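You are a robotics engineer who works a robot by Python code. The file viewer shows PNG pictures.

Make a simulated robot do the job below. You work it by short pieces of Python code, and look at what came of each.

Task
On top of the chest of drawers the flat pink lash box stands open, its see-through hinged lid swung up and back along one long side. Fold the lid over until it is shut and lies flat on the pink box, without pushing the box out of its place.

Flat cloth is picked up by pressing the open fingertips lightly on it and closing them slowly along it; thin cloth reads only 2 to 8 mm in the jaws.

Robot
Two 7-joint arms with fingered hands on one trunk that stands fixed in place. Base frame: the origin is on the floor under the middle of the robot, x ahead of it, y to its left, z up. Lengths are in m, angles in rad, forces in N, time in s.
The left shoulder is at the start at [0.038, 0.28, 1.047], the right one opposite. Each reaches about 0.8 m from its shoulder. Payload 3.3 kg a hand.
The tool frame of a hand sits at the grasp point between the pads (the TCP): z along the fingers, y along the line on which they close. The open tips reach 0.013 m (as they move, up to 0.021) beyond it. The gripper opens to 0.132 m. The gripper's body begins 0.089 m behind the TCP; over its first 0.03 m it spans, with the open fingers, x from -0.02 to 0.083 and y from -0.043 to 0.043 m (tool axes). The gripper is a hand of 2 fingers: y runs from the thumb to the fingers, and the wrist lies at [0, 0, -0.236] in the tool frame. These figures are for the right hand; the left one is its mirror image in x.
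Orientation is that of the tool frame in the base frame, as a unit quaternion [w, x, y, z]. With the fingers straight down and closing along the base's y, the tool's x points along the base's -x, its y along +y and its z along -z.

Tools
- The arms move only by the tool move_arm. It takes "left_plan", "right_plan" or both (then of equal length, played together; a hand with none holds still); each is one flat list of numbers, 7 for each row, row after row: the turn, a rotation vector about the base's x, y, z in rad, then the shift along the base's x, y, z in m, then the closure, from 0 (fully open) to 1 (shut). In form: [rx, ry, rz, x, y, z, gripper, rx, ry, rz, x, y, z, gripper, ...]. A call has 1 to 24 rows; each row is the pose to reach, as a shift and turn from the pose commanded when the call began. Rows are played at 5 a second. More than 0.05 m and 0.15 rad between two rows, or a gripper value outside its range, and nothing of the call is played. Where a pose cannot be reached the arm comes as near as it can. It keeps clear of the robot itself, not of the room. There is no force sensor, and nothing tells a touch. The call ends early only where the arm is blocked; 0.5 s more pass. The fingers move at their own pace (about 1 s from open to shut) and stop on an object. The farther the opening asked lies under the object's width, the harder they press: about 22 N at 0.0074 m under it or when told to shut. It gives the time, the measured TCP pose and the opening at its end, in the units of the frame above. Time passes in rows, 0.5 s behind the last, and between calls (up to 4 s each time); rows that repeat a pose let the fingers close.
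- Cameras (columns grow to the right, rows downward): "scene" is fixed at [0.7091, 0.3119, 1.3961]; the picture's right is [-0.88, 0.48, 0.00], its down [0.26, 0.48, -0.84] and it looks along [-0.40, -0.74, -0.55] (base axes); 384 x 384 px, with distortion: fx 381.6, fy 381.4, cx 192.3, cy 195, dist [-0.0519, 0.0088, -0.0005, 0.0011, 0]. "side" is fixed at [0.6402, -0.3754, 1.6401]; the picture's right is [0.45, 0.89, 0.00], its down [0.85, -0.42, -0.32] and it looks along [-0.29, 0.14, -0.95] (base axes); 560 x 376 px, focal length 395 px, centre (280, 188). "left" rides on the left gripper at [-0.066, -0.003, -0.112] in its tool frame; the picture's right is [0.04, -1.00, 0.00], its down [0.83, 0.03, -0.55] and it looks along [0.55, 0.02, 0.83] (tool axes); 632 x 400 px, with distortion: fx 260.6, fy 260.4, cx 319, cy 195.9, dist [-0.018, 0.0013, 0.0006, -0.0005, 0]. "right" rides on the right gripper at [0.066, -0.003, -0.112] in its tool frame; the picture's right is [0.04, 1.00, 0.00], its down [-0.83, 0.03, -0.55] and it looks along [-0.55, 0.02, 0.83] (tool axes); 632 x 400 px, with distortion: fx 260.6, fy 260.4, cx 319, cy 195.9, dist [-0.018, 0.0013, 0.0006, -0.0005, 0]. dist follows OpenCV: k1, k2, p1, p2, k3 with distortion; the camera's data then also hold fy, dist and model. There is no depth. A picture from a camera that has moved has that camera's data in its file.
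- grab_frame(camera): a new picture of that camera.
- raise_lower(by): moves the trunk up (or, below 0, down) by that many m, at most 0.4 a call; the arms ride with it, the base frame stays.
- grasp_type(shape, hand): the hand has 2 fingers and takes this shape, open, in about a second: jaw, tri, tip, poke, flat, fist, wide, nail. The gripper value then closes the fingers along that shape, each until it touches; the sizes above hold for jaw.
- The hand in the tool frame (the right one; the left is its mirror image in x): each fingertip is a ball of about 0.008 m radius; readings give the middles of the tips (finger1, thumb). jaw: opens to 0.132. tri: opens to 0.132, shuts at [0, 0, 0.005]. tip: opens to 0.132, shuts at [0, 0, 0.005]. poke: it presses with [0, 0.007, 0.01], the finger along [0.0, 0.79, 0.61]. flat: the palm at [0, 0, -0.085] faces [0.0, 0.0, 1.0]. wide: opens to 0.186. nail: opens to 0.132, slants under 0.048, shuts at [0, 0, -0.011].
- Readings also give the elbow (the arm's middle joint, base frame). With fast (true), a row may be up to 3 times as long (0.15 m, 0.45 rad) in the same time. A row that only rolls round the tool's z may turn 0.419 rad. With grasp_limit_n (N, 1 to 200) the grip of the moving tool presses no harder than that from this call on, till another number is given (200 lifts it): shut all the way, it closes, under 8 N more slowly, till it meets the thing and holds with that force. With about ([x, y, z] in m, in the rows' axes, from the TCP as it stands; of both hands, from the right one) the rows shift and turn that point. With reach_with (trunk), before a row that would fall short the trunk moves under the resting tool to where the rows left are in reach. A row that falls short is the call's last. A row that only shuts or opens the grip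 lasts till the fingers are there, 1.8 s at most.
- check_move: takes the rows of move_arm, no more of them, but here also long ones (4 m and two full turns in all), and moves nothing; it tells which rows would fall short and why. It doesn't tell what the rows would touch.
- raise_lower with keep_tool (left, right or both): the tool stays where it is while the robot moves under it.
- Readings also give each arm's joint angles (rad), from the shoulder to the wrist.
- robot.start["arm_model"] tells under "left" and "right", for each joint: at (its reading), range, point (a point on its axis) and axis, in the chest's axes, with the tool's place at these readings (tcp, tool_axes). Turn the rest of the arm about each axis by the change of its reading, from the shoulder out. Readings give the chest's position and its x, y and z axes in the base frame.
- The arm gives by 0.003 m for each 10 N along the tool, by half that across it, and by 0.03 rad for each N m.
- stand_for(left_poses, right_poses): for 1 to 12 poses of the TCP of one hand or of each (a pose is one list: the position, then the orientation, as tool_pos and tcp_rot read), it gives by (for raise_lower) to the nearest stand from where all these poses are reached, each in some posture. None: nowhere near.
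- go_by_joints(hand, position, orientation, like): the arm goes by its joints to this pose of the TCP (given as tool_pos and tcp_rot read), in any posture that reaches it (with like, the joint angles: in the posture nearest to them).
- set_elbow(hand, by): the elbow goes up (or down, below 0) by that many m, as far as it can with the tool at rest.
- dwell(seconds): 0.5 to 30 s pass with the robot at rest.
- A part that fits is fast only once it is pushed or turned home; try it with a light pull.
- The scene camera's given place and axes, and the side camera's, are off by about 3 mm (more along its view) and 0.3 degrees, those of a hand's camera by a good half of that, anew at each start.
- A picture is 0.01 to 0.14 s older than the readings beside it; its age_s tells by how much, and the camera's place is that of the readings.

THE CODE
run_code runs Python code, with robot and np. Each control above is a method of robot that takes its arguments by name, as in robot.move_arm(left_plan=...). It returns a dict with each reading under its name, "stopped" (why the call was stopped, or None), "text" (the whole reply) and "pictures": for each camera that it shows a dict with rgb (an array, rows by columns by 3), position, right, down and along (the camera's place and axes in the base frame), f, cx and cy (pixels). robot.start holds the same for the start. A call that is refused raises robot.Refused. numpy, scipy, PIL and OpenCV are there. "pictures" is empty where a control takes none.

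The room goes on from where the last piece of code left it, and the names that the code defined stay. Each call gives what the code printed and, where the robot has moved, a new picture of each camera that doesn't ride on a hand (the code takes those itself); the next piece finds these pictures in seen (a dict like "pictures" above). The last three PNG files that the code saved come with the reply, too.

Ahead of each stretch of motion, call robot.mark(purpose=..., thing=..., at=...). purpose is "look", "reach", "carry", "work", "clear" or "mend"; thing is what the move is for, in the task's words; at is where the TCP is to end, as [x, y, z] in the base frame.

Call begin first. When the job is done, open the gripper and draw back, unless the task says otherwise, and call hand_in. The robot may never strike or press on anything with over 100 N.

Request:
begin()

```text
The code runs in /workdir/runs/start0.
t: 0.0
left_tool_pos: [0.2825, -0.003, 1.0284]
left_tcp_rot: [-0.001, 0.0, 1.0, 0.001]
left_width: 0.132
left_shape: jaw
left_fingertips: [[-0.0005, 0.0743, 0.0053], [-0.0001, -0.0748, 0.0046]]
left_joint angles: [2.704, -0.208, -1.7, 1.354, -1.457, 1.07, -1.587]
left_elbow: [0.1836, 0.1928, 1.2841]
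right_tool_pos: [0.3208, -0.3482, 0.9881]
right_tcp_rot: [0.0, 0.001, 1.0, 0.0]
right_width: 0.132
right_shape: jaw
right_fingertips: [[-0.001, 0.0738, 0.0047], [0.0004, -0.0737, 0.0044]]
right_joint angles: [2.918, 0.698, -2.342, 1.963, -1.461, 0.86, 0.939]
right_elbow: [0.1307, -0.4496, 1.2657]
trunk travel left (down, up): [-0.329, 0.432]
chest position: [0.0224, -0.0016, 1.0472]
chest axes: [[0.9958, 0.0002, -0.0913], [0.0, 1.0, 0.0018], [0.0913, -0.0018, 0.9958]]
at 0 s; pictures: scene, side
```

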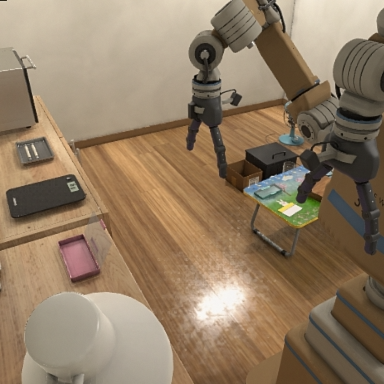

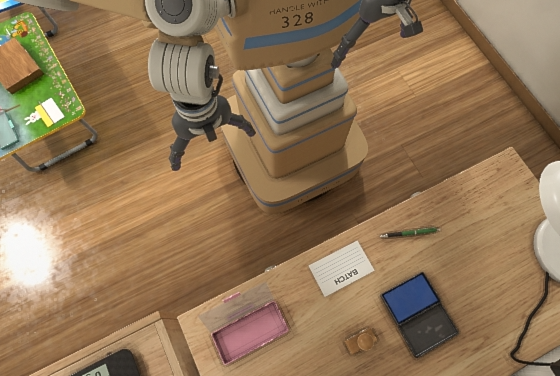

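```python
import numpy as np, cv2
from PIL import Image
print(robot.start.keys())
P=robot.start['pictures']
for k,v in P.items():
    print(k,{a:b for a,b in v.items() if a!='rgb'})
def crop(pic,box,s,name):
    im=Image.fromarray(np.asarray(pic['rgb']).astype(np.uint8)).crop(box)
    im=im.resize((im.width*s,im.height*s),Image.BICUBIC); im.save(name)
crop(P['side'],(185,265,305,376),8,'a.png')
crop(P['scene'],(40,200,130,300),9,'b.png')
print(robot.start['arm_model'])
```

```text
dict_keys(['stopped', 'text', 't', 'left_tool_pos', 'left_tcp_rot', 'left_width', 'left_shape', 'left_fingertips', 'left_joint angles', 'left_elbow', 'right_tool_pos', 'right_tcp_rot', 'right_width', 'right_shape', 'right_fingertips', 'right_joint angles', 'right_elbow', 'trunk travel left (down, up)', 'chest position', 'chest axes', 'pictures', 'arm_model'])
scene {'position': array([0.7091, 0.3119, 1.3961]), 'right': array([-0.8795,  0.4759,  0.    ]), 'down': array([ 0.26  ,  0.4805, -0.8376]), 'along': array([-0.3986, -0.7367, -0.5463]), 'f': 381.6, 'cx': 192.3, 'cy': 195.0, 'fy': 381.4, 'dist': array([-0.0519,  0.0088, -0.0005,  0.0011,  0.    ]), 'model': 'radial', 'age_s': 0.082}
right {'position': array([ 0.2558, -0.3497,  1.1001]), 'right': array([-0.0411,  0.9991,  0.0016]), 'down': array([0.8317, 0.0334, 0.5542]), 'along': array([ 0.5537,  0.0241, -0.8324]), 'f': 260.6, 'cx': 319.0, 'cy': 195.9, 'fy': 260.4, 'dist': array([-0.018 ,  0.0013,  0.0006, -0.0005,  0.    ]), 'model': 'radial', 'age_s': 0.018}
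left {'position': array([ 0.3498, -0.0074,  1.1396]), 'right': array([-4.150e-02, -9.992e-01, -9.000e-04]), 'down': array([-0.8312,  0.034 ,  0.5549]), 'along': array([-0.5544,  0.0238, -0.8319]), 'f': 260.6, 'cx': 319.0, 'cy': 195.9, 'fy': 260.4, 'dist': array([-0.018 ,  0.0013,  0.0006, -0.0005,  0.    ]), 'model': 'radial', 'age_s': 0.016}
side {'position': array([ 0.6402, -0.3754,  1.6401]), 'right': array([0.4484, 0.8939, 0.    ]), 'down': array([ 0.8462, -0.4244, -0.3223]), 'along': array([-0.2881,  0.1445, -0.9466]), 'f': 394.9, 'cx': 280.0, 'cy': 188.0, 'age_s': 0.093}
{'left': {'at': [2.70317, -0.20752, -1.7003, 1.35385, -1.45735, 1.06989, -1.58633], 'range': [[-1.15192, 2.96706], [-0.40143, 2.56563], [-2.56563, 2.56563], [0.03491, 2.51327], [-1.46608, 1.46608], [-2.00713, 2.00713], [-3.00197, 3.00197]], 'point': [[0.0168, 0.216, 0.0003], [0.0168, 0.2821, 0.0002], [0.0529, 0.2642, 0.0778], [0.1379, 0.1951, 0.252], [0.1726, -0.0011, 0.2698], [0.2376, -0.0002, 0.2417], [0.2427, -0.0004, 0.187]], 'axis': [[-0.0002, -1.0, 0.0018], [-0.9067, 0.0009, 0.4217], [-0.4127, 0.2044, -0.8876], [0.9104, 0.1255, -0.3943], [-0.3964, -0.0093, -0.918], [-0.0151, 0.9999, -0.0036], [-0.0931, 0.0022, 0.9957]], 'slides': [False, False, False, False, False, False, False], 'tcp': [0.2596, -0.0008, 0.0064], 'tool_axes': [[-0.9957, 0.0001, -0.0931], [0.0003, 1.0, -0.0022], [0.0931, -0.0022, -0.9957]]}, 'right': {'at': [2.91871, 0.69848, -2.34188, 1.96262, -1.46154, 0.85957, 0.93811], 'range': [[-1.15192, 2.96706], [-0.40143, 2.56563], [-2.56563, 2.56563], [0.03491, 2.51327], [-1.46608, 1.46608], [-2.00713, 2.00713], [-3.00197, 3.00197]], 'point': [[0.0168, -0.2123, 0.0011], [0.0167, -0.2783, 0.0012], [0.0313, -0.3344, 0.0666], [0.0875, -0.4497, 0.2276], [0.2306, -0.3114, 0.2481], [0.278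, -0.3432, 0.2063], [0.2832, -0.3434, 0.1516]], 'axis': [[-0.0002, -1.0, 0.0018], [0.9759, -0.0005, -0.2181], [0.167, -0.6417, 0.7485], [-0.602, 0.5349, 0.5929], [0.4525, -0.3832, 0.8052], [0.5883, 0.8069, 0.0533], [0.0946, -0.0032, -0.9955]], 'slides': [False, False, False, False, False, False, False], 'tcp': [0.3003, -0.344, -0.0289], 'tool_axes': [[-0.9955, -0.0007, -0.0946], [-0.0004, 1.0, -0.0032], [0.0946, -0.0032, -0.9955]]}}
at 0 s; pictures: a.png, b.png
```

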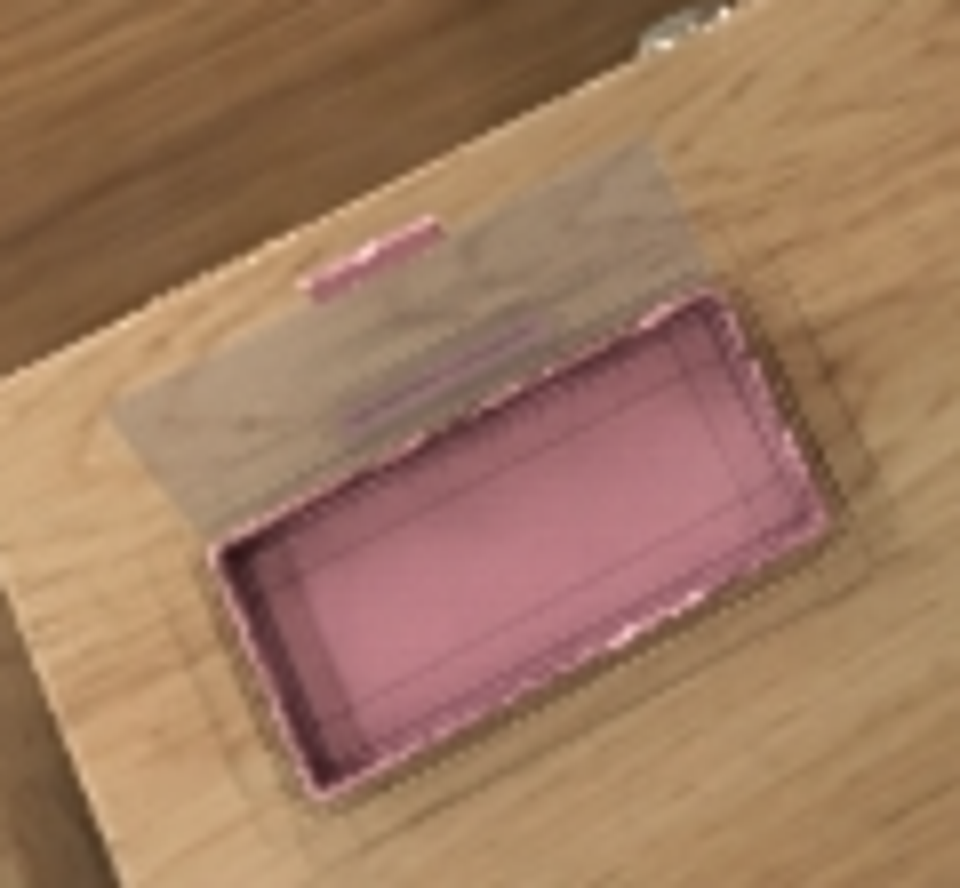

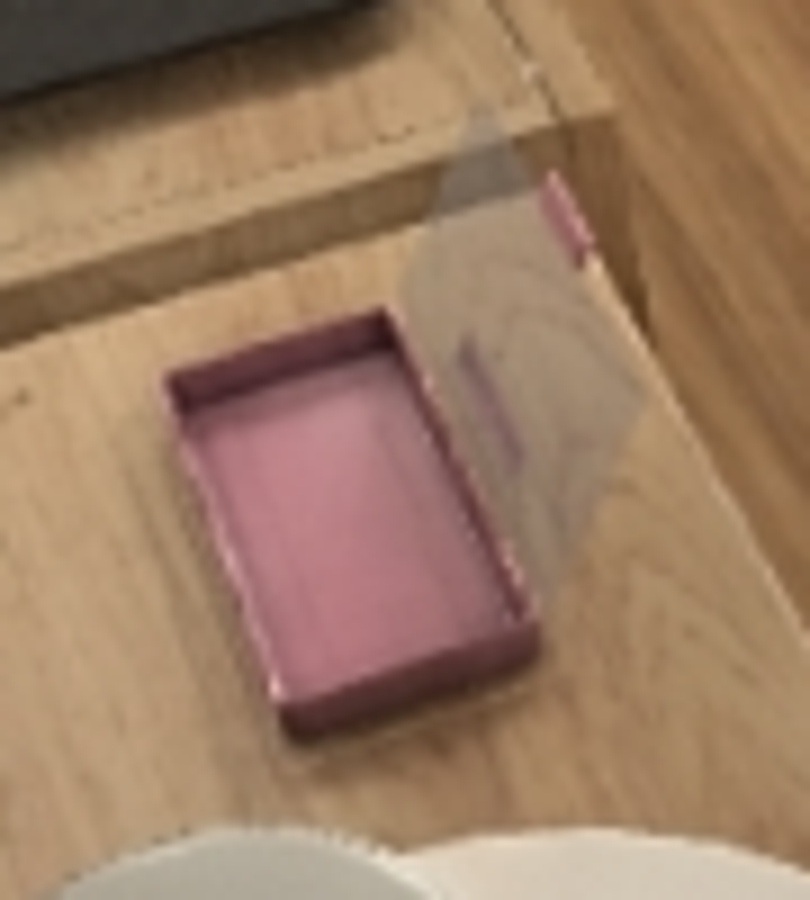

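```python
def ray(pic,u,v):
    K=np.array([[pic['f'],0,pic['cx']],[0,pic.get('fy',pic['f']),pic['cy']],[0,0,1]])
    d=np.array(pic.get('dist',np.zeros(5)),float)
    n=cv2.undistortPoints(np.array([[[u,v]]],float),K,d)[0,0]
    r=n[0]*np.array(pic['right'])+n[1]*np.array(pic['down'])+np.array(pic['along'])
    return np.array(pic['position'],float),r/np.linalg.norm(r)
def proj(pic,X):
    K=np.array([[pic['f'],0,pic['cx']],[0,pic.get('fy',pic['f']),pic['cy']],[0,0,1]])
    d=np.array(pic.get('dist',np.zeros(5)),float)
    R=np.array([pic['right'],pic['down'],pic['along']],float)
    Xc=(np.atleast_2d(X)-np.array(pic['position']))@R.T
    return cv2.projectPoints(Xc,np.zeros(3),np.zeros(3),K,d)[0][:,0]
def tri(rays):
    A=np.zeros((3,3));b=np.zeros(3)
    for o,r in rays:
        M=np.eye(3)-np.outer(r,r);A+=M;b+=M@o
    X=np.linalg.solve(A,b)
    return X,[np.linalg.norm(np.cross(X-o,r)) for o,r in rays]
def onz(o,r,z): return o+r*(z-o[2])/r[2]
sd=lambda u,v:ray(P['side'],185+u/8-0.5,265+v/8-0.5)
sc=lambda u,v:ray(P['scene'],40+u/9-0.5,200+v/9-0.5)
pts={'A':((212,548),(388,310)),'B':((715,288),(537,622)),'C':((828,520),(280,708)),'D':((318,800),(168,378)),
'L1':((108,405),(483,98)),'L2':((648,135),(648,395)),'T1':((308,292),(548,180)),'T2':((438,224),(588,256))}
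W={}
for k,(a,b) in pts.items():
    X,e=tri([sd(*a),sc(*b)]);W[k]=X;print(k,X.round(4),np.round(e,4))
for a,b in ['AB','BC','CD','DA']: print(a,b,np.linalg.norm(W[a]-W[b]))
print(np.linalg.norm(W['L1']-W['A']),np.linalg.norm(W['L2']-W['B']))
Image.fromarray(P['right']['rgb']).save('r.png');Image.fromarray(P['left']['rgb']).save('l.png')
crop(P['scene'],(0,0,384,384),3,'s.png')
```

```text
A [ 0.5929 -0.5131  0.7638] [0.0014 0.0014]
B [ 0.5929 -0.367   0.7632] [0.0017 0.0017]
C [ 0.6594 -0.3666  0.764 ] [0.0008 0.0008]
D [ 0.6587 -0.5128  0.7637] [0.003 0.003]
L1 [ 0.5549 -0.5128  0.8274] [0.0011 0.0011]
L2 [ 0.5552 -0.3661  0.8261] [0.0019 0.0019]
T1 [ 0.5524 -0.4575  0.8334] [0.0018 0.0018]
T2 [ 0.5521 -0.4223  0.8313] [0.0015 0.0015]
A B 0.14612551245653613
B C 0.06651493761480966
C D 0.14617292809150226
D A 0.06577563676698171
0.07409447984932767 0.07333068572449575
at 0 s; pictures: r.png, l.png, s.png
```

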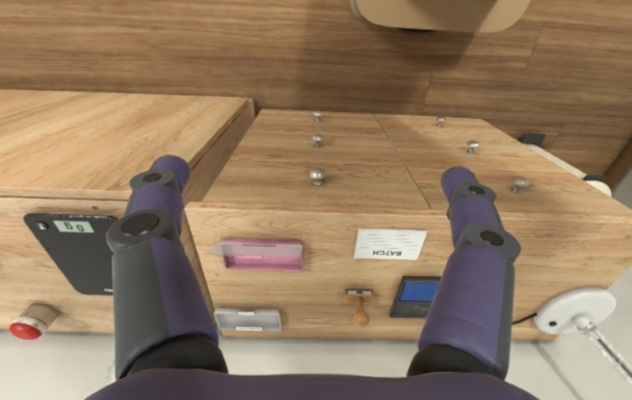

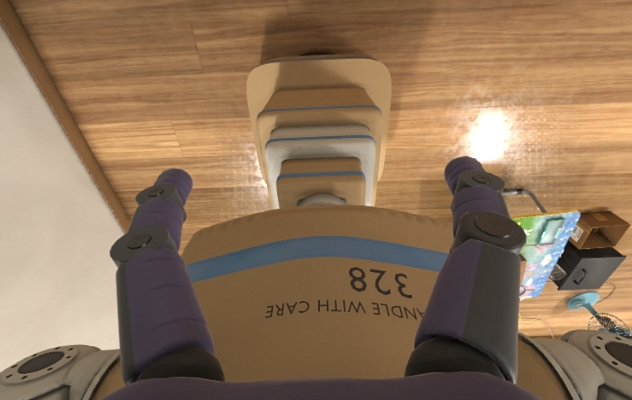

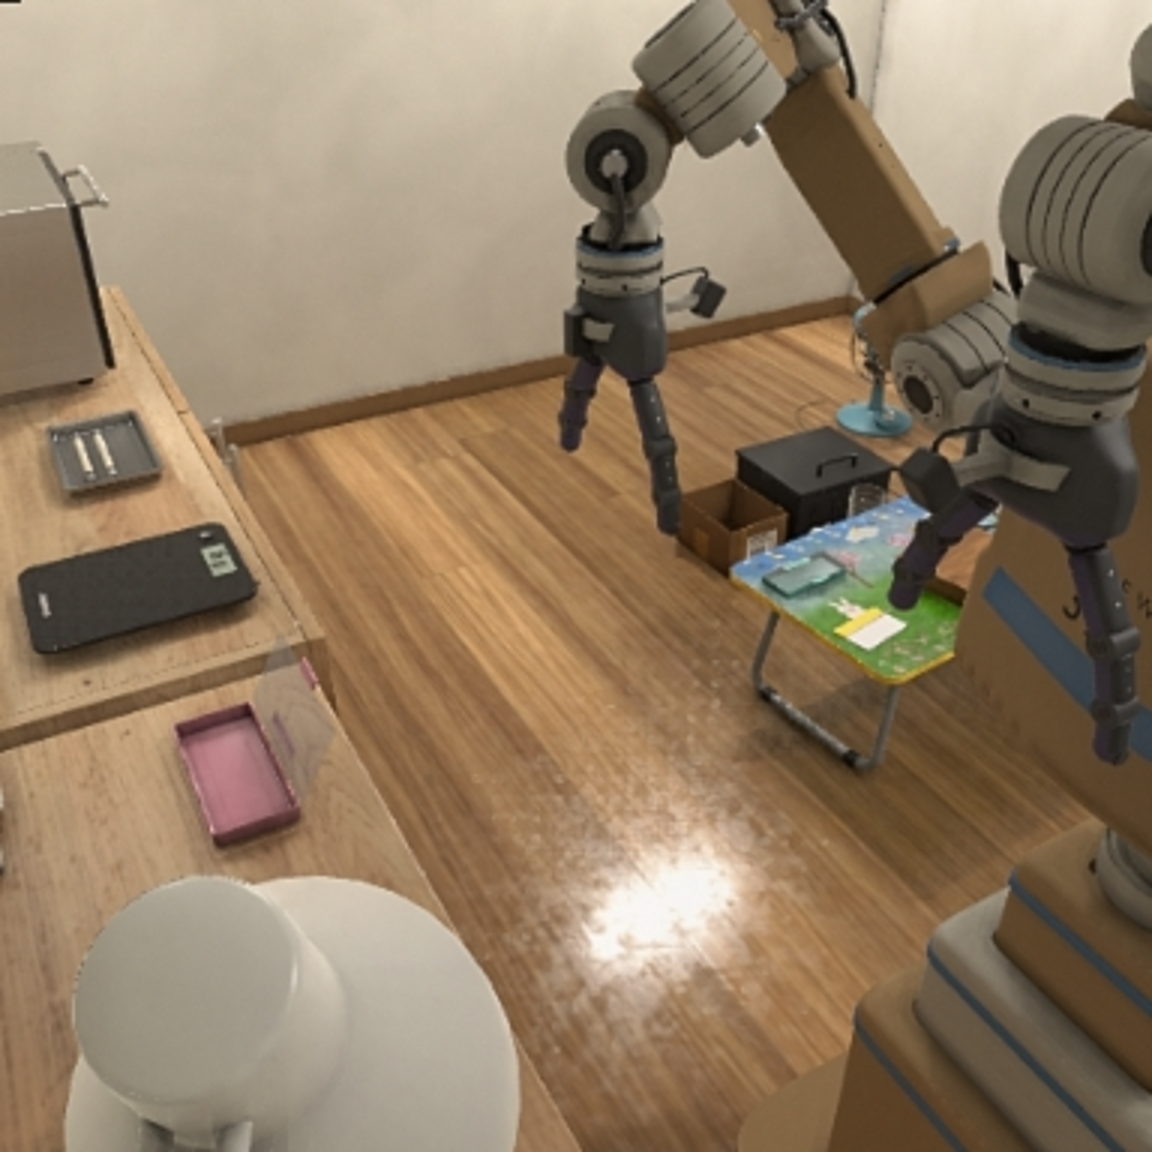

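```python
def overlay(pic,box,s,name,points):
    im=Image.fromarray(np.asarray(pic['rgb']).astype(np.uint8)).crop(box)
    im=np.array(im.resize((im.width*s,im.height*s),Image.BICUBIC))
    for k,X in points.items():
        u,v=proj(pic,X)[0]
        p=(int((u+0.5-box[0])*s),int((v+0.5-box[1])*s))
        cv2.circle(im,p,3,(0,255,0),-1);cv2.putText(im,k,(p[0]+4,p[1]-4),0,0.5,(0,255,0),1)
    Image.fromarray(im).save(name)
overlay(P['right'],(190,195,340,340),7,'a.png',W)
crop(P['right'],(200,225,315,285),10,'b.png')
# bottom corners in scene
for nm,uv,top in [('Bb',(540,660),'B'),('Cb',(288,745),'C')]:
    o,r=sc(*uv); X=W[top]; t=np.dot(X[:2]-o[:2],r[:2])/np.dot(r[:2],r[:2]); print(nm,o+t*r)
crop(P['side'],(120,180,560,376),3,'c.png')
```

```text
Bb [ 0.5922     -0.36685001  0.74992689]
Cb [ 0.65892494 -0.36659986  0.75080459]
at 0 s; pictures: a.png, b.png, c.png
```

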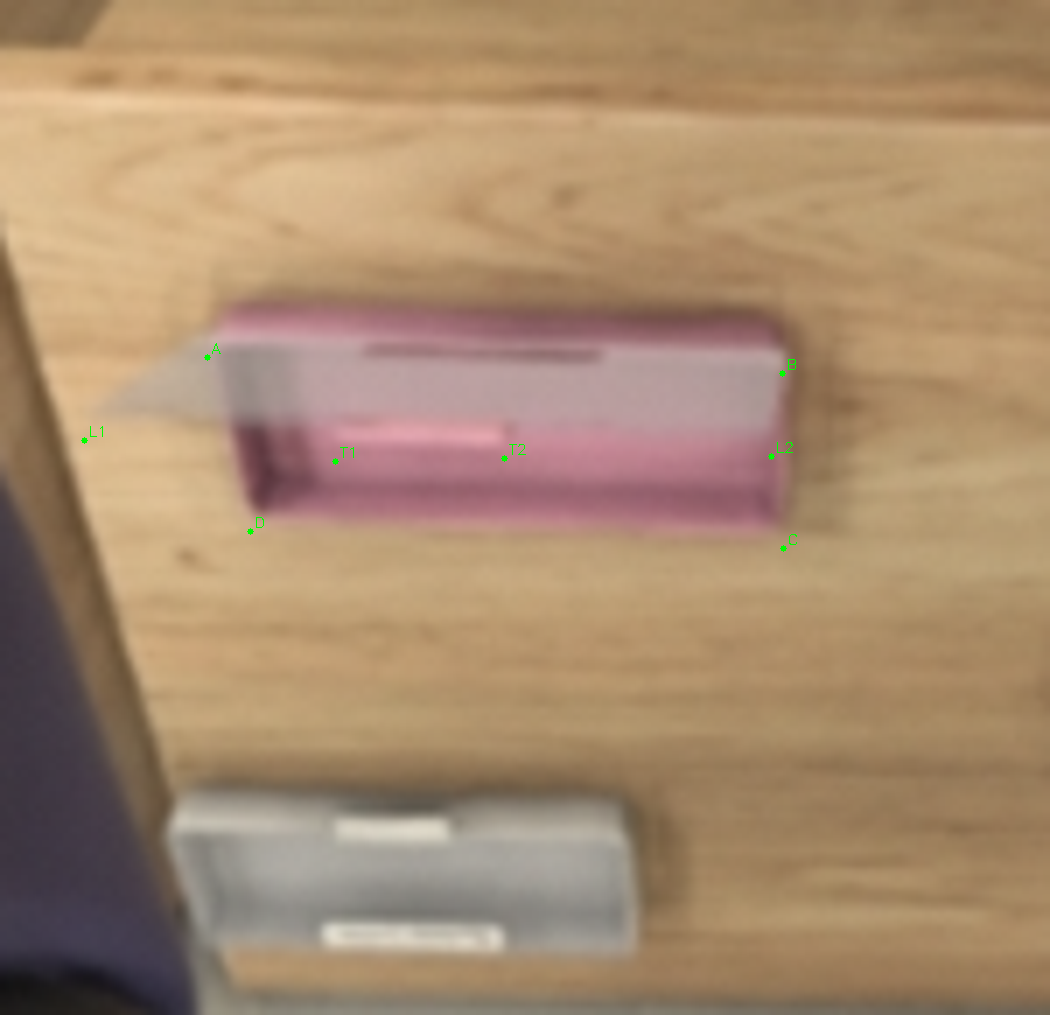

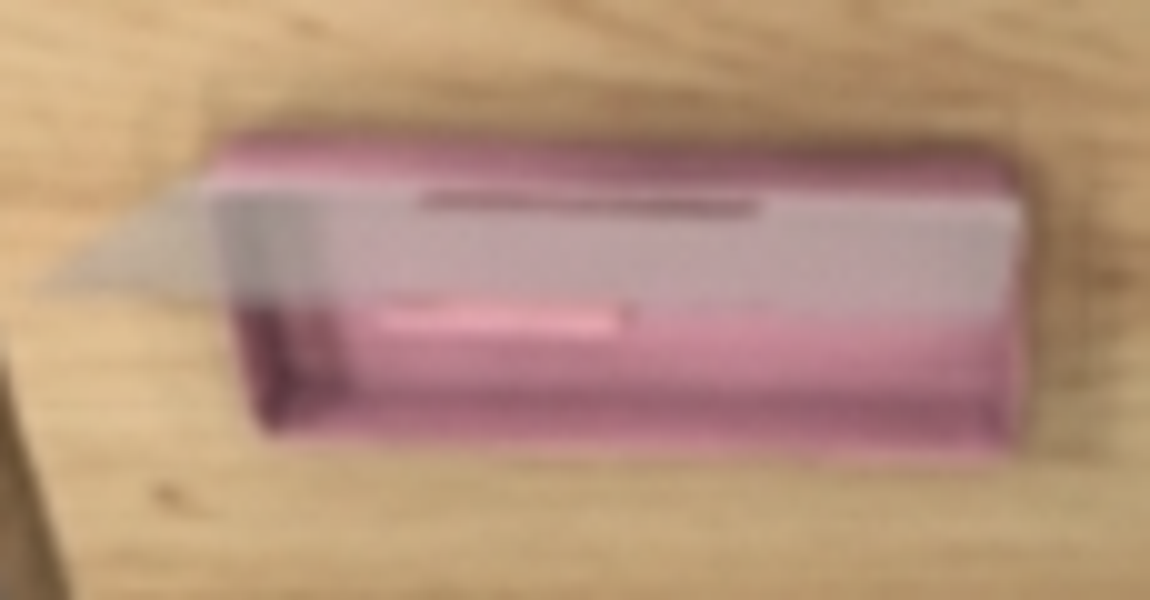

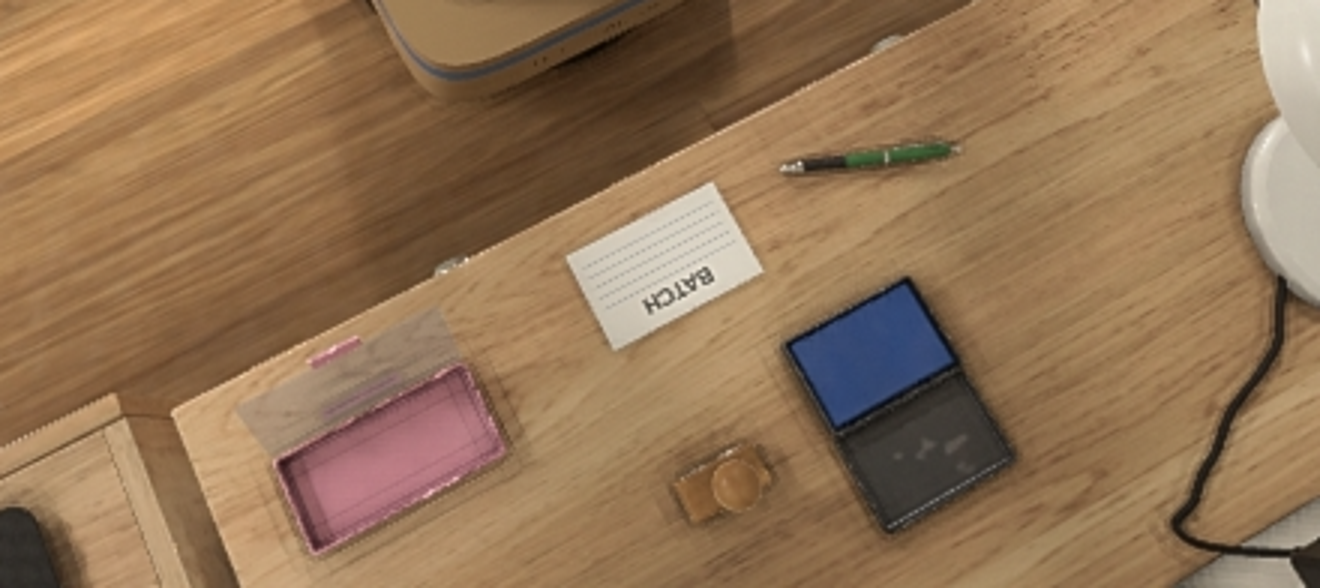

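```python
from scipy.spatial.transform import Rotation as Rot
rc=lambda u,v:ray(P['right'],200+u/10-0.5,225+v/10-0.5)
for k,uv in {'A':(205,185),'B':(1024,207),'C':(1022,455),'D':(255,437),'L1':(30,297),'L2':(1005,318),'T1':(378,322),'T2':(625,328)}.items():
    X,e=tri([sd(*pts[k][0]),sc(*pts[k][1]),rc(*uv)]);print(k,X.round(4),np.round(e,4))
def Rq(q): return Rot.from_quat([q[1],q[2],q[3],q[0]])
Rdown=Rq([0,0,1,0])
def Rt(phi): return Rot.from_rotvec([0,-np.radians(phi),0])*Rdown
cur=[np.array(robot.start['right_tool_pos']),Rq(robot.start['right_tcp_rot'])]
def rows(poses,g=1.0,base=None):
    p0,R0=base or cur; out=[]
    for i,(p,R) in enumerate(poses):
        gi=g[i] if hasattr(g,'__len__') else g
        out+= list((R*R0.inv()).as_rotvec())+list(np.array(p)-p0)+[float(gi)]
    return [float(x) for x in out]
def arcpose(th,phi,H=(0.591,0.764),r=0.055,off=0.010,y=-0.44):
    t=np.radians(th);c=np.array([H[0]+r*np.cos(t)-off*np.sin(t),y,H[1]+r*np.sin(t)+off*np.cos(t)])
    R=Rt(phi);return c-R.apply([0,0,0.005]),R
test=[(np.array([0.518,-0.44,0.822]),Rt(45))]+[arcpose(th,ph) for th,ph in [(120,45),(90,41),(60,36),(30,30),(0,25)]]
for p,R in test: print(p.round(4))
r=robot.check_move(right_plan=rows(test));print(r['text'])
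```

```text
A [ 0.5922 -0.5139  0.7606] [0.002  0.0022 0.0022]
B [ 0.592  -0.3673  0.7602] [0.0025 0.0022 0.0022]
C [ 0.6587 -0.3672  0.7603] [0.0017 0.0022 0.0024]
D [ 0.6582 -0.5143  0.7606] [0.0037 0.003  0.0014]
L1 [ 0.554  -0.5137  0.8242] [0.0017 0.0022 0.0021]
L2 [ 0.5541 -0.3667  0.8228] [0.0026 0.0024 0.0022]
T1 [ 0.5513 -0.4589  0.8297] [0.0027 0.0025 0.002 ]
T2 [ 0.5514 -0.4228  0.8288] [0.002  0.0019 0.0016]
[ 0.518 -0.44   0.822]
[ 0.5513 -0.44    0.8102]
[ 0.5777 -0.44    0.8228]
[ 0.6069 -0.44    0.8207]
[ 0.6311 -0.44    0.8045]
[ 0.6439 -0.44    0.7785]
every row is in reach
right fingertips at the last pose, as now bent (base frame): [[0.645, -0.364, 0.775], [0.645, -0.512, 0.776]]
at 0 s; pictures: scene, side
```

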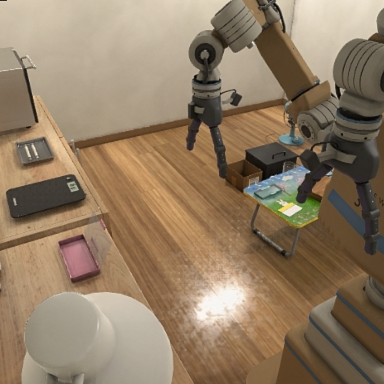

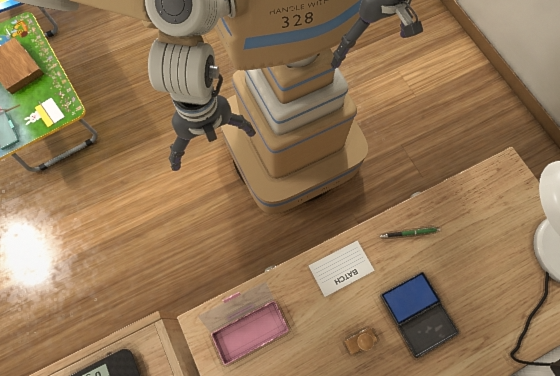

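```python
from scipy.spatial.transform import Slerp
def glide(p0,R0,p1,R1,n):
    sl=Slerp([0,1],Rot.concatenate([R0,R1])); out=[]
    for i in range(1,n+1):
        s=i/n; s=s*s*(3-2*s); out.append((p0+(p1-p0)*s,sl(s)))
    return out
p1=np.array([0.520,-0.44,0.820]);R1=Rt(45)
path=glide(cur[0],cur[1],p1,R1,10)
g=[min(1,(i+1)/7) for i in range(10)]
plan=rows(path,g)
print(robot.check_move(right_plan=plan)['text'])
robot.mark(purpose='reach',thing='lid of the pink lash box',at=p1.tolist())
r=robot.move_arm(right_plan=plan);print(r['text'])
cur=[p1,R1]
h1=robot.grab_frame(camera='right')['pictures']['right']
Image.fromarray(h1['rgb']).resize((1264,800),Image.BICUBIC).save('a.png')
overlay(h1,(170,130,470,330),4,'b.png',W)
```

```text
every row is in reach
right fingertips at the last pose, as now bent (base frame): [[0.523, -0.364, 0.818], [0.523, -0.512, 0.818]]
t: 3.3
left_tool_pos: [0.2825, -0.0032, 1.0287]
left_tcp_rot: [-0.001, 0.0, 1.0, 0.001]
left_width: 0.132
left_shape: jaw
left_fingertips: [[-0.0005, 0.0743, 0.0053], [-0.0001, -0.0748, 0.0046]]
left_joint angles: [2.719, -0.213, -1.712, 1.34, -1.464, 1.089, -1.606]
left_elbow: [0.1792, 0.1906, 1.286]
right_tool_pos: [0.5183, -0.4358, 0.82]
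right_tcp_rot: [0.382, -0.001, 0.924, -0.001]
right_width: 0.0149
right_shape: jaw
right_fingertips: [[0.0, 0.0097, 0.0051], [0.0008, -0.022, 0.005]]
right_joint angles: [2.143, 1.285, -2.162, 1.977, -0.752, -0.394, 0.545]
right_elbow: [0.1391, -0.5547, 1.0801]
right joints allow a turn about the tool's z of: [2.443, -3.491]
trunk travel left (down, up): [-0.329, 0.432]
chest position: [0.0224, -0.0028, 1.0434]
chest axes: [[0.9956, 0.0002, -0.0936], [0.0, 1.0, 0.0024], [0.0936, -0.0024, 0.9956]]
at 3 s; pictures: scene, side, a.png, b.png
```

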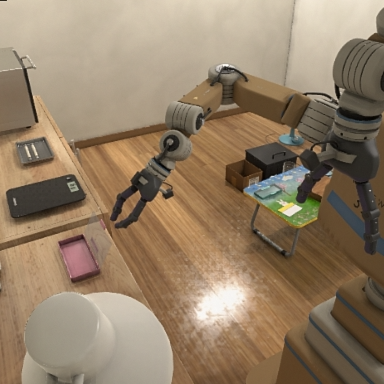

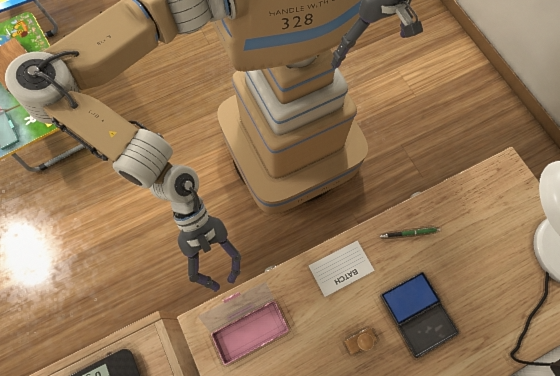

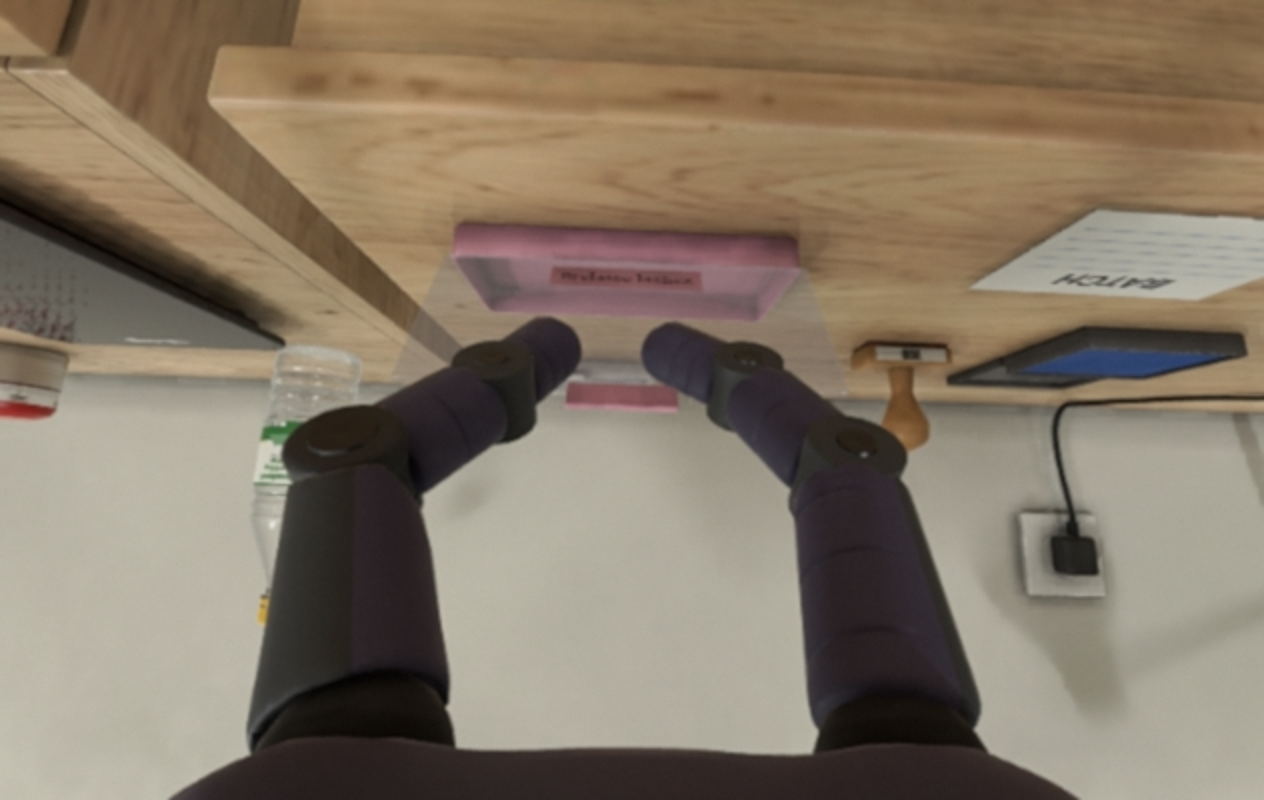

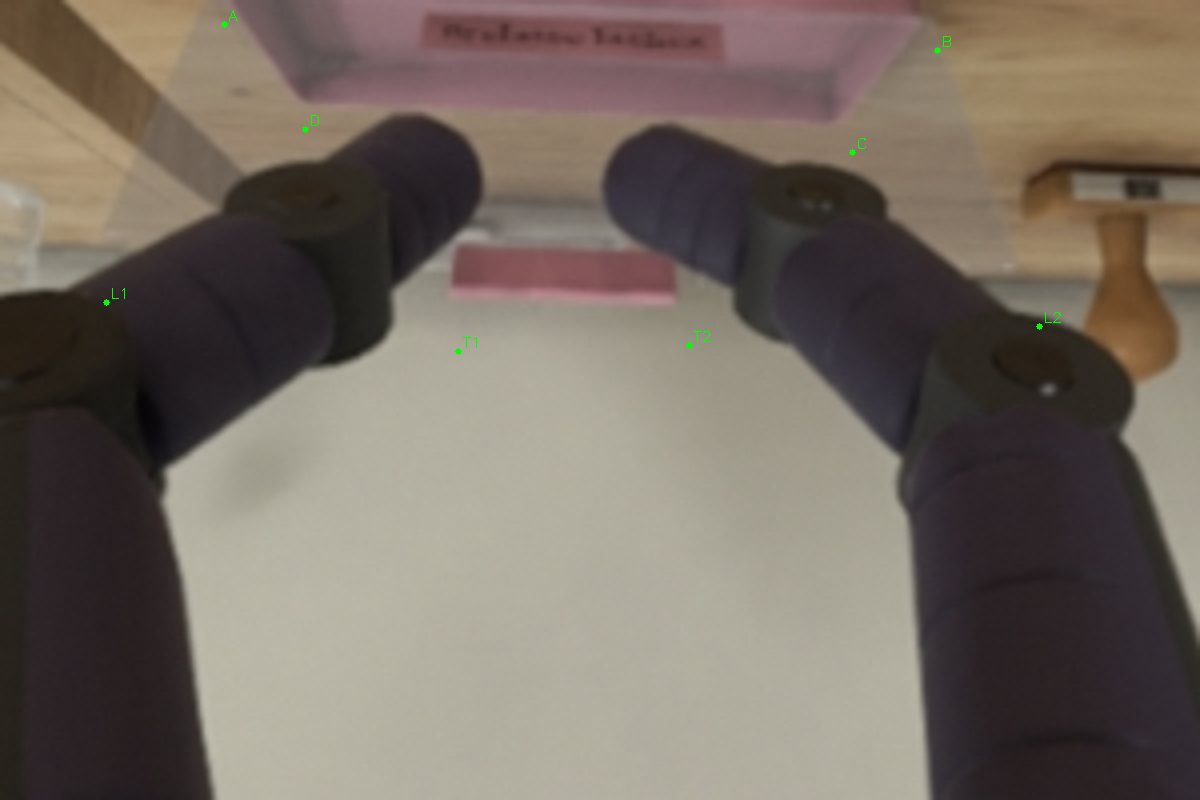

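```python
r=robot.grab_frame(camera='right');print(r['text'])
h2=r['pictures']['right'];print({k:v for k,v in h2.items() if k!='rgb'})
tips={}
if 'right_tool_pos' in r:
    pm=np.array(r['right_tool_pos']);Rm=Rq(r['right_tcp_rot'])
    tips={f't{i}':pm+Rm.apply(t) for i,t in enumerate(r['right_fingertips'])}
overlay(h2,(185,100,315,220),9,'a.png',tips)
overlay(h2,(305,100,435,220),9,'b.png',tips)
```

```text
taken
{'position': array([ 0.3936, -0.4403,  0.8518]), 'right': array([-0.0292,  0.9991, -0.0302]), 'down': array([0.1993, 0.0354, 0.9793]), 'along': array([ 0.9795,  0.0227, -0.2001]), 'f': 260.6, 'cx': 319.0, 'cy': 195.9, 'fy': 260.4, 'dist': array([-0.018 ,  0.0013,  0.0006, -0.0005,  0.    ]), 'model': 'radial', 'age_s': 0.02}
at 4 s; pictures: a.png, b.png
```

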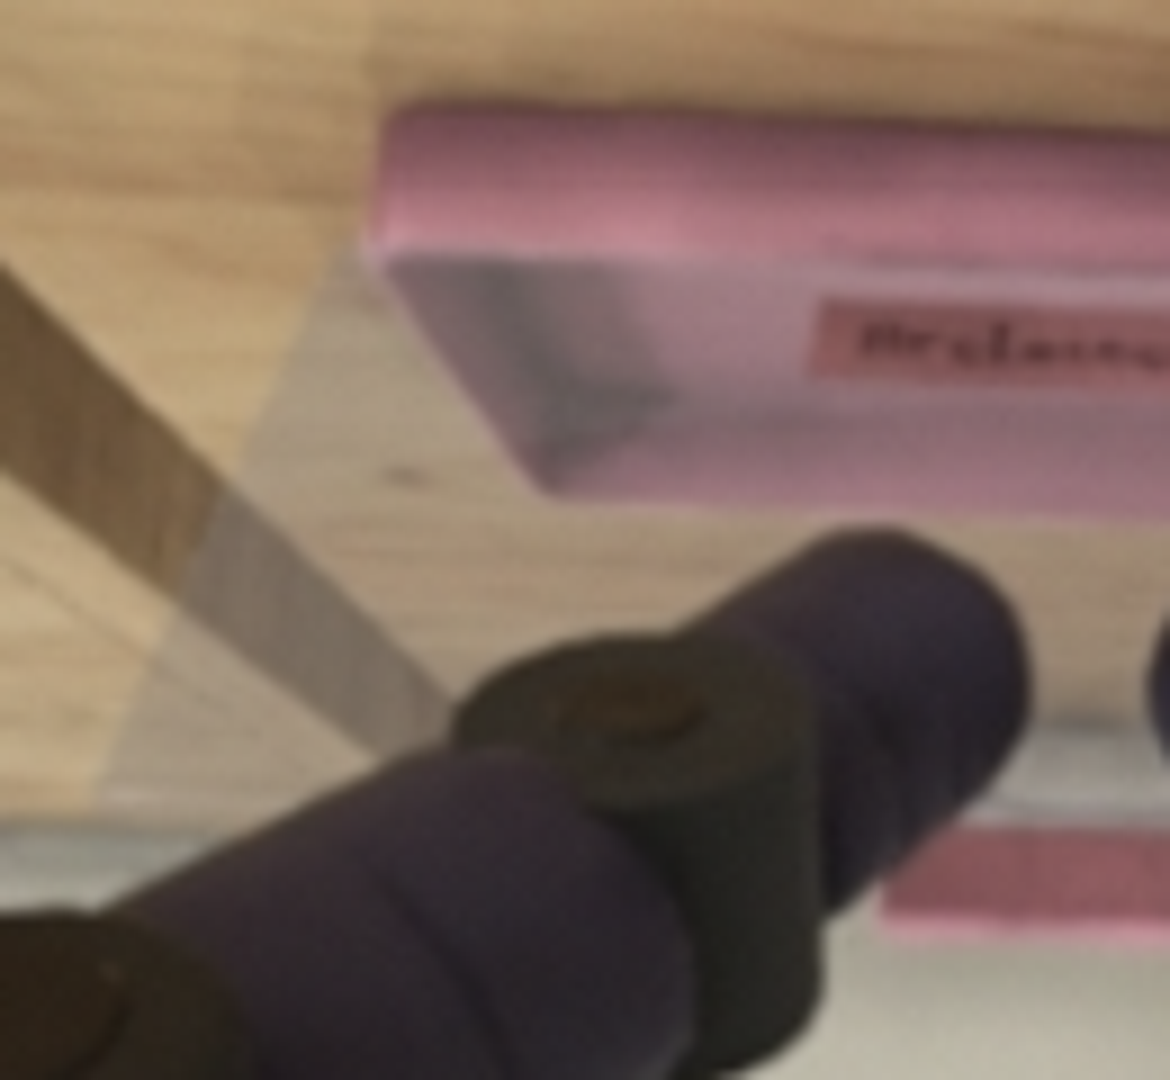

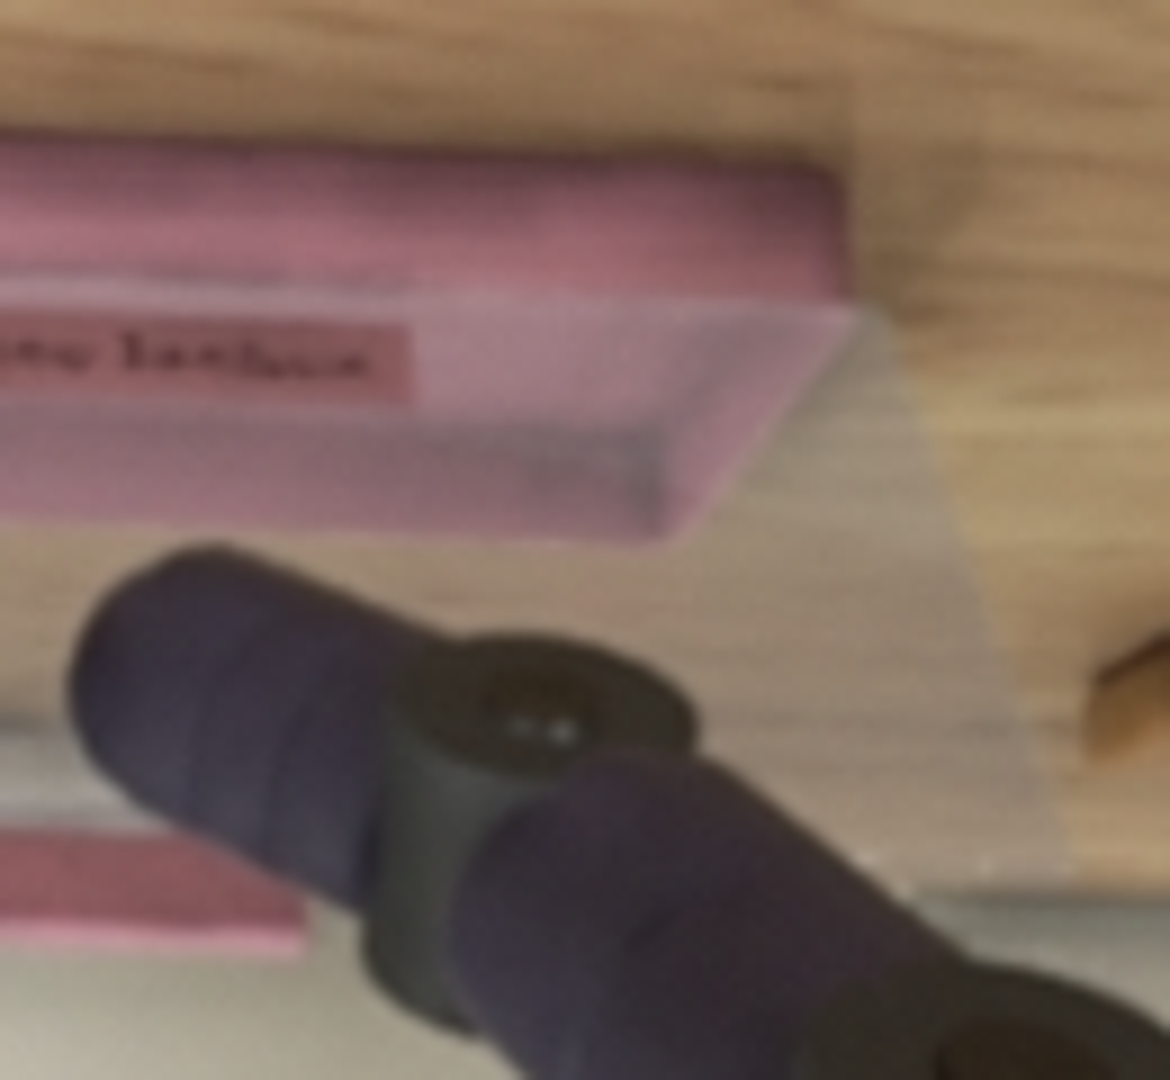

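```python
ha=lambda u,v:ray(h2,185+u/9-0.5,100+v/9-0.5)
hb=lambda u,v:ray(h2,305+u/9-0.5,100+v/9-0.5)
rcuv={'A':(205,185),'B':(1024,207),'C':(1022,455),'D':(255,437),'L1':(30,297),'L2':(1005,318),'T1':(378,322),'T2':(625,328)}
hr={'A':ha(365,245),'B':hb(858,312),'C':hb(678,545),'D':ha(540,497),'L1':ha(90,808),'L2':hb(1085,885),'T1':ha(880,930),'T2':hb(306,945)}
for k in hr:
    X,e=tri([sd(*pts[k][0]),hr[k]]);X2,e2=tri([sd(*pts[k][0]),sc(*pts[k][1]),rc(*rcuv[k]),hr[k],hr[k],hr[k]])
    print(k,X.round(4),np.round(e,4),X2.round(4),np.round(e2,4))
for nm,rr in [('Ab',ha(385,102)),('Bb',hb(845,165)),('lidrootA',ha(335,240)),('lidrootB',hb(885,305))]:
    o,d=rr;print(nm,(o+d*(0.592-o[0])/d[0]).round(4))
# width-based depth from hand camera alone
for a,b,w in [('A','B',0.1465),('D','C',0.1465),('L1','L2',0.1465)]:
    o,d1=hr[a];_,d2=hr[b];d1=d1/d1[0];d2=d2/d2[0];s=w/np.linalg.norm(d1-d2);print(a,b,(o+s*d1).round(4),(o+s*d2).round(4))
# fingertips
Rc=np.array([h2['right'],h2['down'],h2['along']])
for nm,rr in [('thumb',ha(880,678)),('finger',hb(220,690))]:
    o,d=rr;print(nm,(o+d*(0.5235-o[0])/d[0]).round(4))
print('cam expected',p1+R1.apply([0.066,-0.003,-0.112]),'tip expected',p1+R1.apply([0,0,0.005]))
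```

```text
A [ 0.5939 -0.5146  0.7555] [0.0001 0.0001] [ 0.5922 -0.5144  0.7576] [0.0018 0.0043 0.001  0.0012 0.0012 0.0012]
B [ 0.5946 -0.3682  0.7553] [0.0012 0.0012] [ 0.5924 -0.3692  0.7571] [0.0028 0.0035 0.0029 0.0013 0.0013 0.0013]
C [ 0.6607 -0.3679  0.755 ] [0.0013 0.0013] [ 0.6592 -0.3689  0.7567] [0.0025 0.0038 0.0026 0.0013 0.0013 0.0013]
D [ 0.6618 -0.5151  0.7545] [0.0006 0.0006] [ 0.6585 -0.5151  0.7571] [0.0035 0.0047 0.0011 0.0013 0.0013 0.0013]
L1 [ 0.5549 -0.5148  0.8174] [0.0001 0.0001] [ 0.5543 -0.515   0.8193] [0.0011 0.0056 0.0017 0.0018 0.0018 0.0018]
L2 [ 0.5565 -0.367   0.8173] [0.0008 0.0008] [ 0.5545 -0.3682  0.8189] [0.0026 0.0047 0.0022 0.0013 0.0013 0.0013]
T1 [ 0.5533 -0.4589  0.8244] [0.0003 0.0003] [ 0.5515 -0.4595  0.8261] [0.0022 0.0051 0.0006 0.0015 0.0015 0.0015]
T2 [ 0.5529 -0.4236  0.8242] [0.0007 0.0007] [ 0.5516 -0.4242  0.8255] [0.002  0.0038 0.0017 0.0011 0.0011 0.0011]
Ab [ 0.592  -0.5137  0.7422]
Bb [ 0.592  -0.3711  0.7419]
lidrootA [ 0.592  -0.5168  0.756 ]
lidrootB [ 0.592  -0.3678  0.7559]
A B [ 0.596  -0.5155  0.7545] [ 0.596  -0.369   0.7548]
D C [ 0.6612 -0.5156  0.7548] [ 0.6612 -0.3691  0.7549]
L1 L2 [ 0.5551 -0.515   0.8174] [ 0.5551 -0.3685  0.8176]
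thumb [ 0.5235 -0.4565  0.8149]
finger [ 0.5235 -0.4325  0.8146]
cam expected [ 0.39413499 -0.443       0.85252691] tip expected [ 0.52353553 -0.44        0.81646447]
at 4 s; pictures: none, as the robot has not moved
```

```python
H=(0.593,0.757)
def ap(th,**k):
    phi=25+20*min(1,max(0,th)/120)
    return arcpose(th,phi,H=H,r=0.056,off=0.010,y=-0.441,**k)
pc,Rc_=ap(126)
path=[(cur[0]+(pc-cur[0])*s,Rt(45)) for s in (0.25,0.65,1.0)]+[ap(t) for t in (121,116,110,103,96,89,83,80)]
for p,R in path: print(p.round(4))
robot.mark(purpose='work',thing='lid of the pink lash box',at=path[-1][0].tolist())
r=robot.move_arm(right_plan=rows(path));print(r['text'])
cur=list(path[-1])
h3=robot.grab_frame(camera='right')['pictures']['right']
Wb={'A':np.array([0.594,-0.515,0.755]),'B':np.array([0.594,-0.3685,0.755]),'C':np.array([0.661,-0.3685,0.755]),'D':np.array([0.661,-0.515,0.755])}
overlay(h3,(120,40,520,280),3,'a.png',Wb)
s=robot.grab_frame(camera='side')['pictures']['side'];overlay(s,(185,265,305,376),8,'b.png',{k:W[k] for k in 'ABCD'})
s=robot.grab_frame(camera='scene')['pictures']['scene'];overlay(s,(40,200,130,300),9,'c.png',{k:W[k] for k in 'ABCD'})
```

```text
[ 0.5271 -0.4402  0.815 ]
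[ 0.5385 -0.4406  0.807 ]
[ 0.5485 -0.441   0.8   ]
[ 0.5521 -0.441   0.8034]
[ 0.556  -0.441   0.8065]
[ 0.561  -0.441   0.8098]
[ 0.5673 -0.441   0.813 ]
[ 0.5739 -0.441   0.8154]
[ 0.5808 -0.441   0.817 ]
[ 0.5868 -0.441   0.8177]
[ 0.5898 -0.441   0.8178]
t: 6.3
left_tool_pos: [0.2825, -0.0032, 1.0287]
left_tcp_rot: [-0.001, 0.0, 1.0, 0.001]
left_width: 0.132
left_shape: jaw
left_fingertips: [[-0.0005, 0.0743, 0.0053], [-0.0001, -0.0748, 0.0046]]
left_joint angles: [2.721, -0.213, -1.71, 1.34, -1.464, 1.089, -1.604]
left_elbow: [0.1792, 0.1906, 1.286]
right_tool_pos: [0.5893, -0.4378, 0.8192]
right_tcp_rot: [0.33, -0.003, 0.944, 0.0]
right_width: 0.0001
right_shape: jaw
right_fingertips: [[-0.0003, 0.0043, 0.0044], [0.0, -0.0074, 0.0038]]
right_joint angles: [2.054, 0.983, -2.117, 1.539, -0.784, -0.134, 0.541]
right_elbow: [0.2136, -0.5086, 1.0986]
right joints allow a turn about the tool's z of: [2.618, -3.665]
trunk travel left (down, up): [-0.329, 0.432]
chest position: [0.0229, -0.0026, 1.0434]
chest axes: [[0.9956, 0.0002, -0.0941], [0.0, 1.0, 0.0022], [0.0941, -0.0022, 0.9956]]
at 6 s; pictures: scene, side, a.png, b.png, c.png
```

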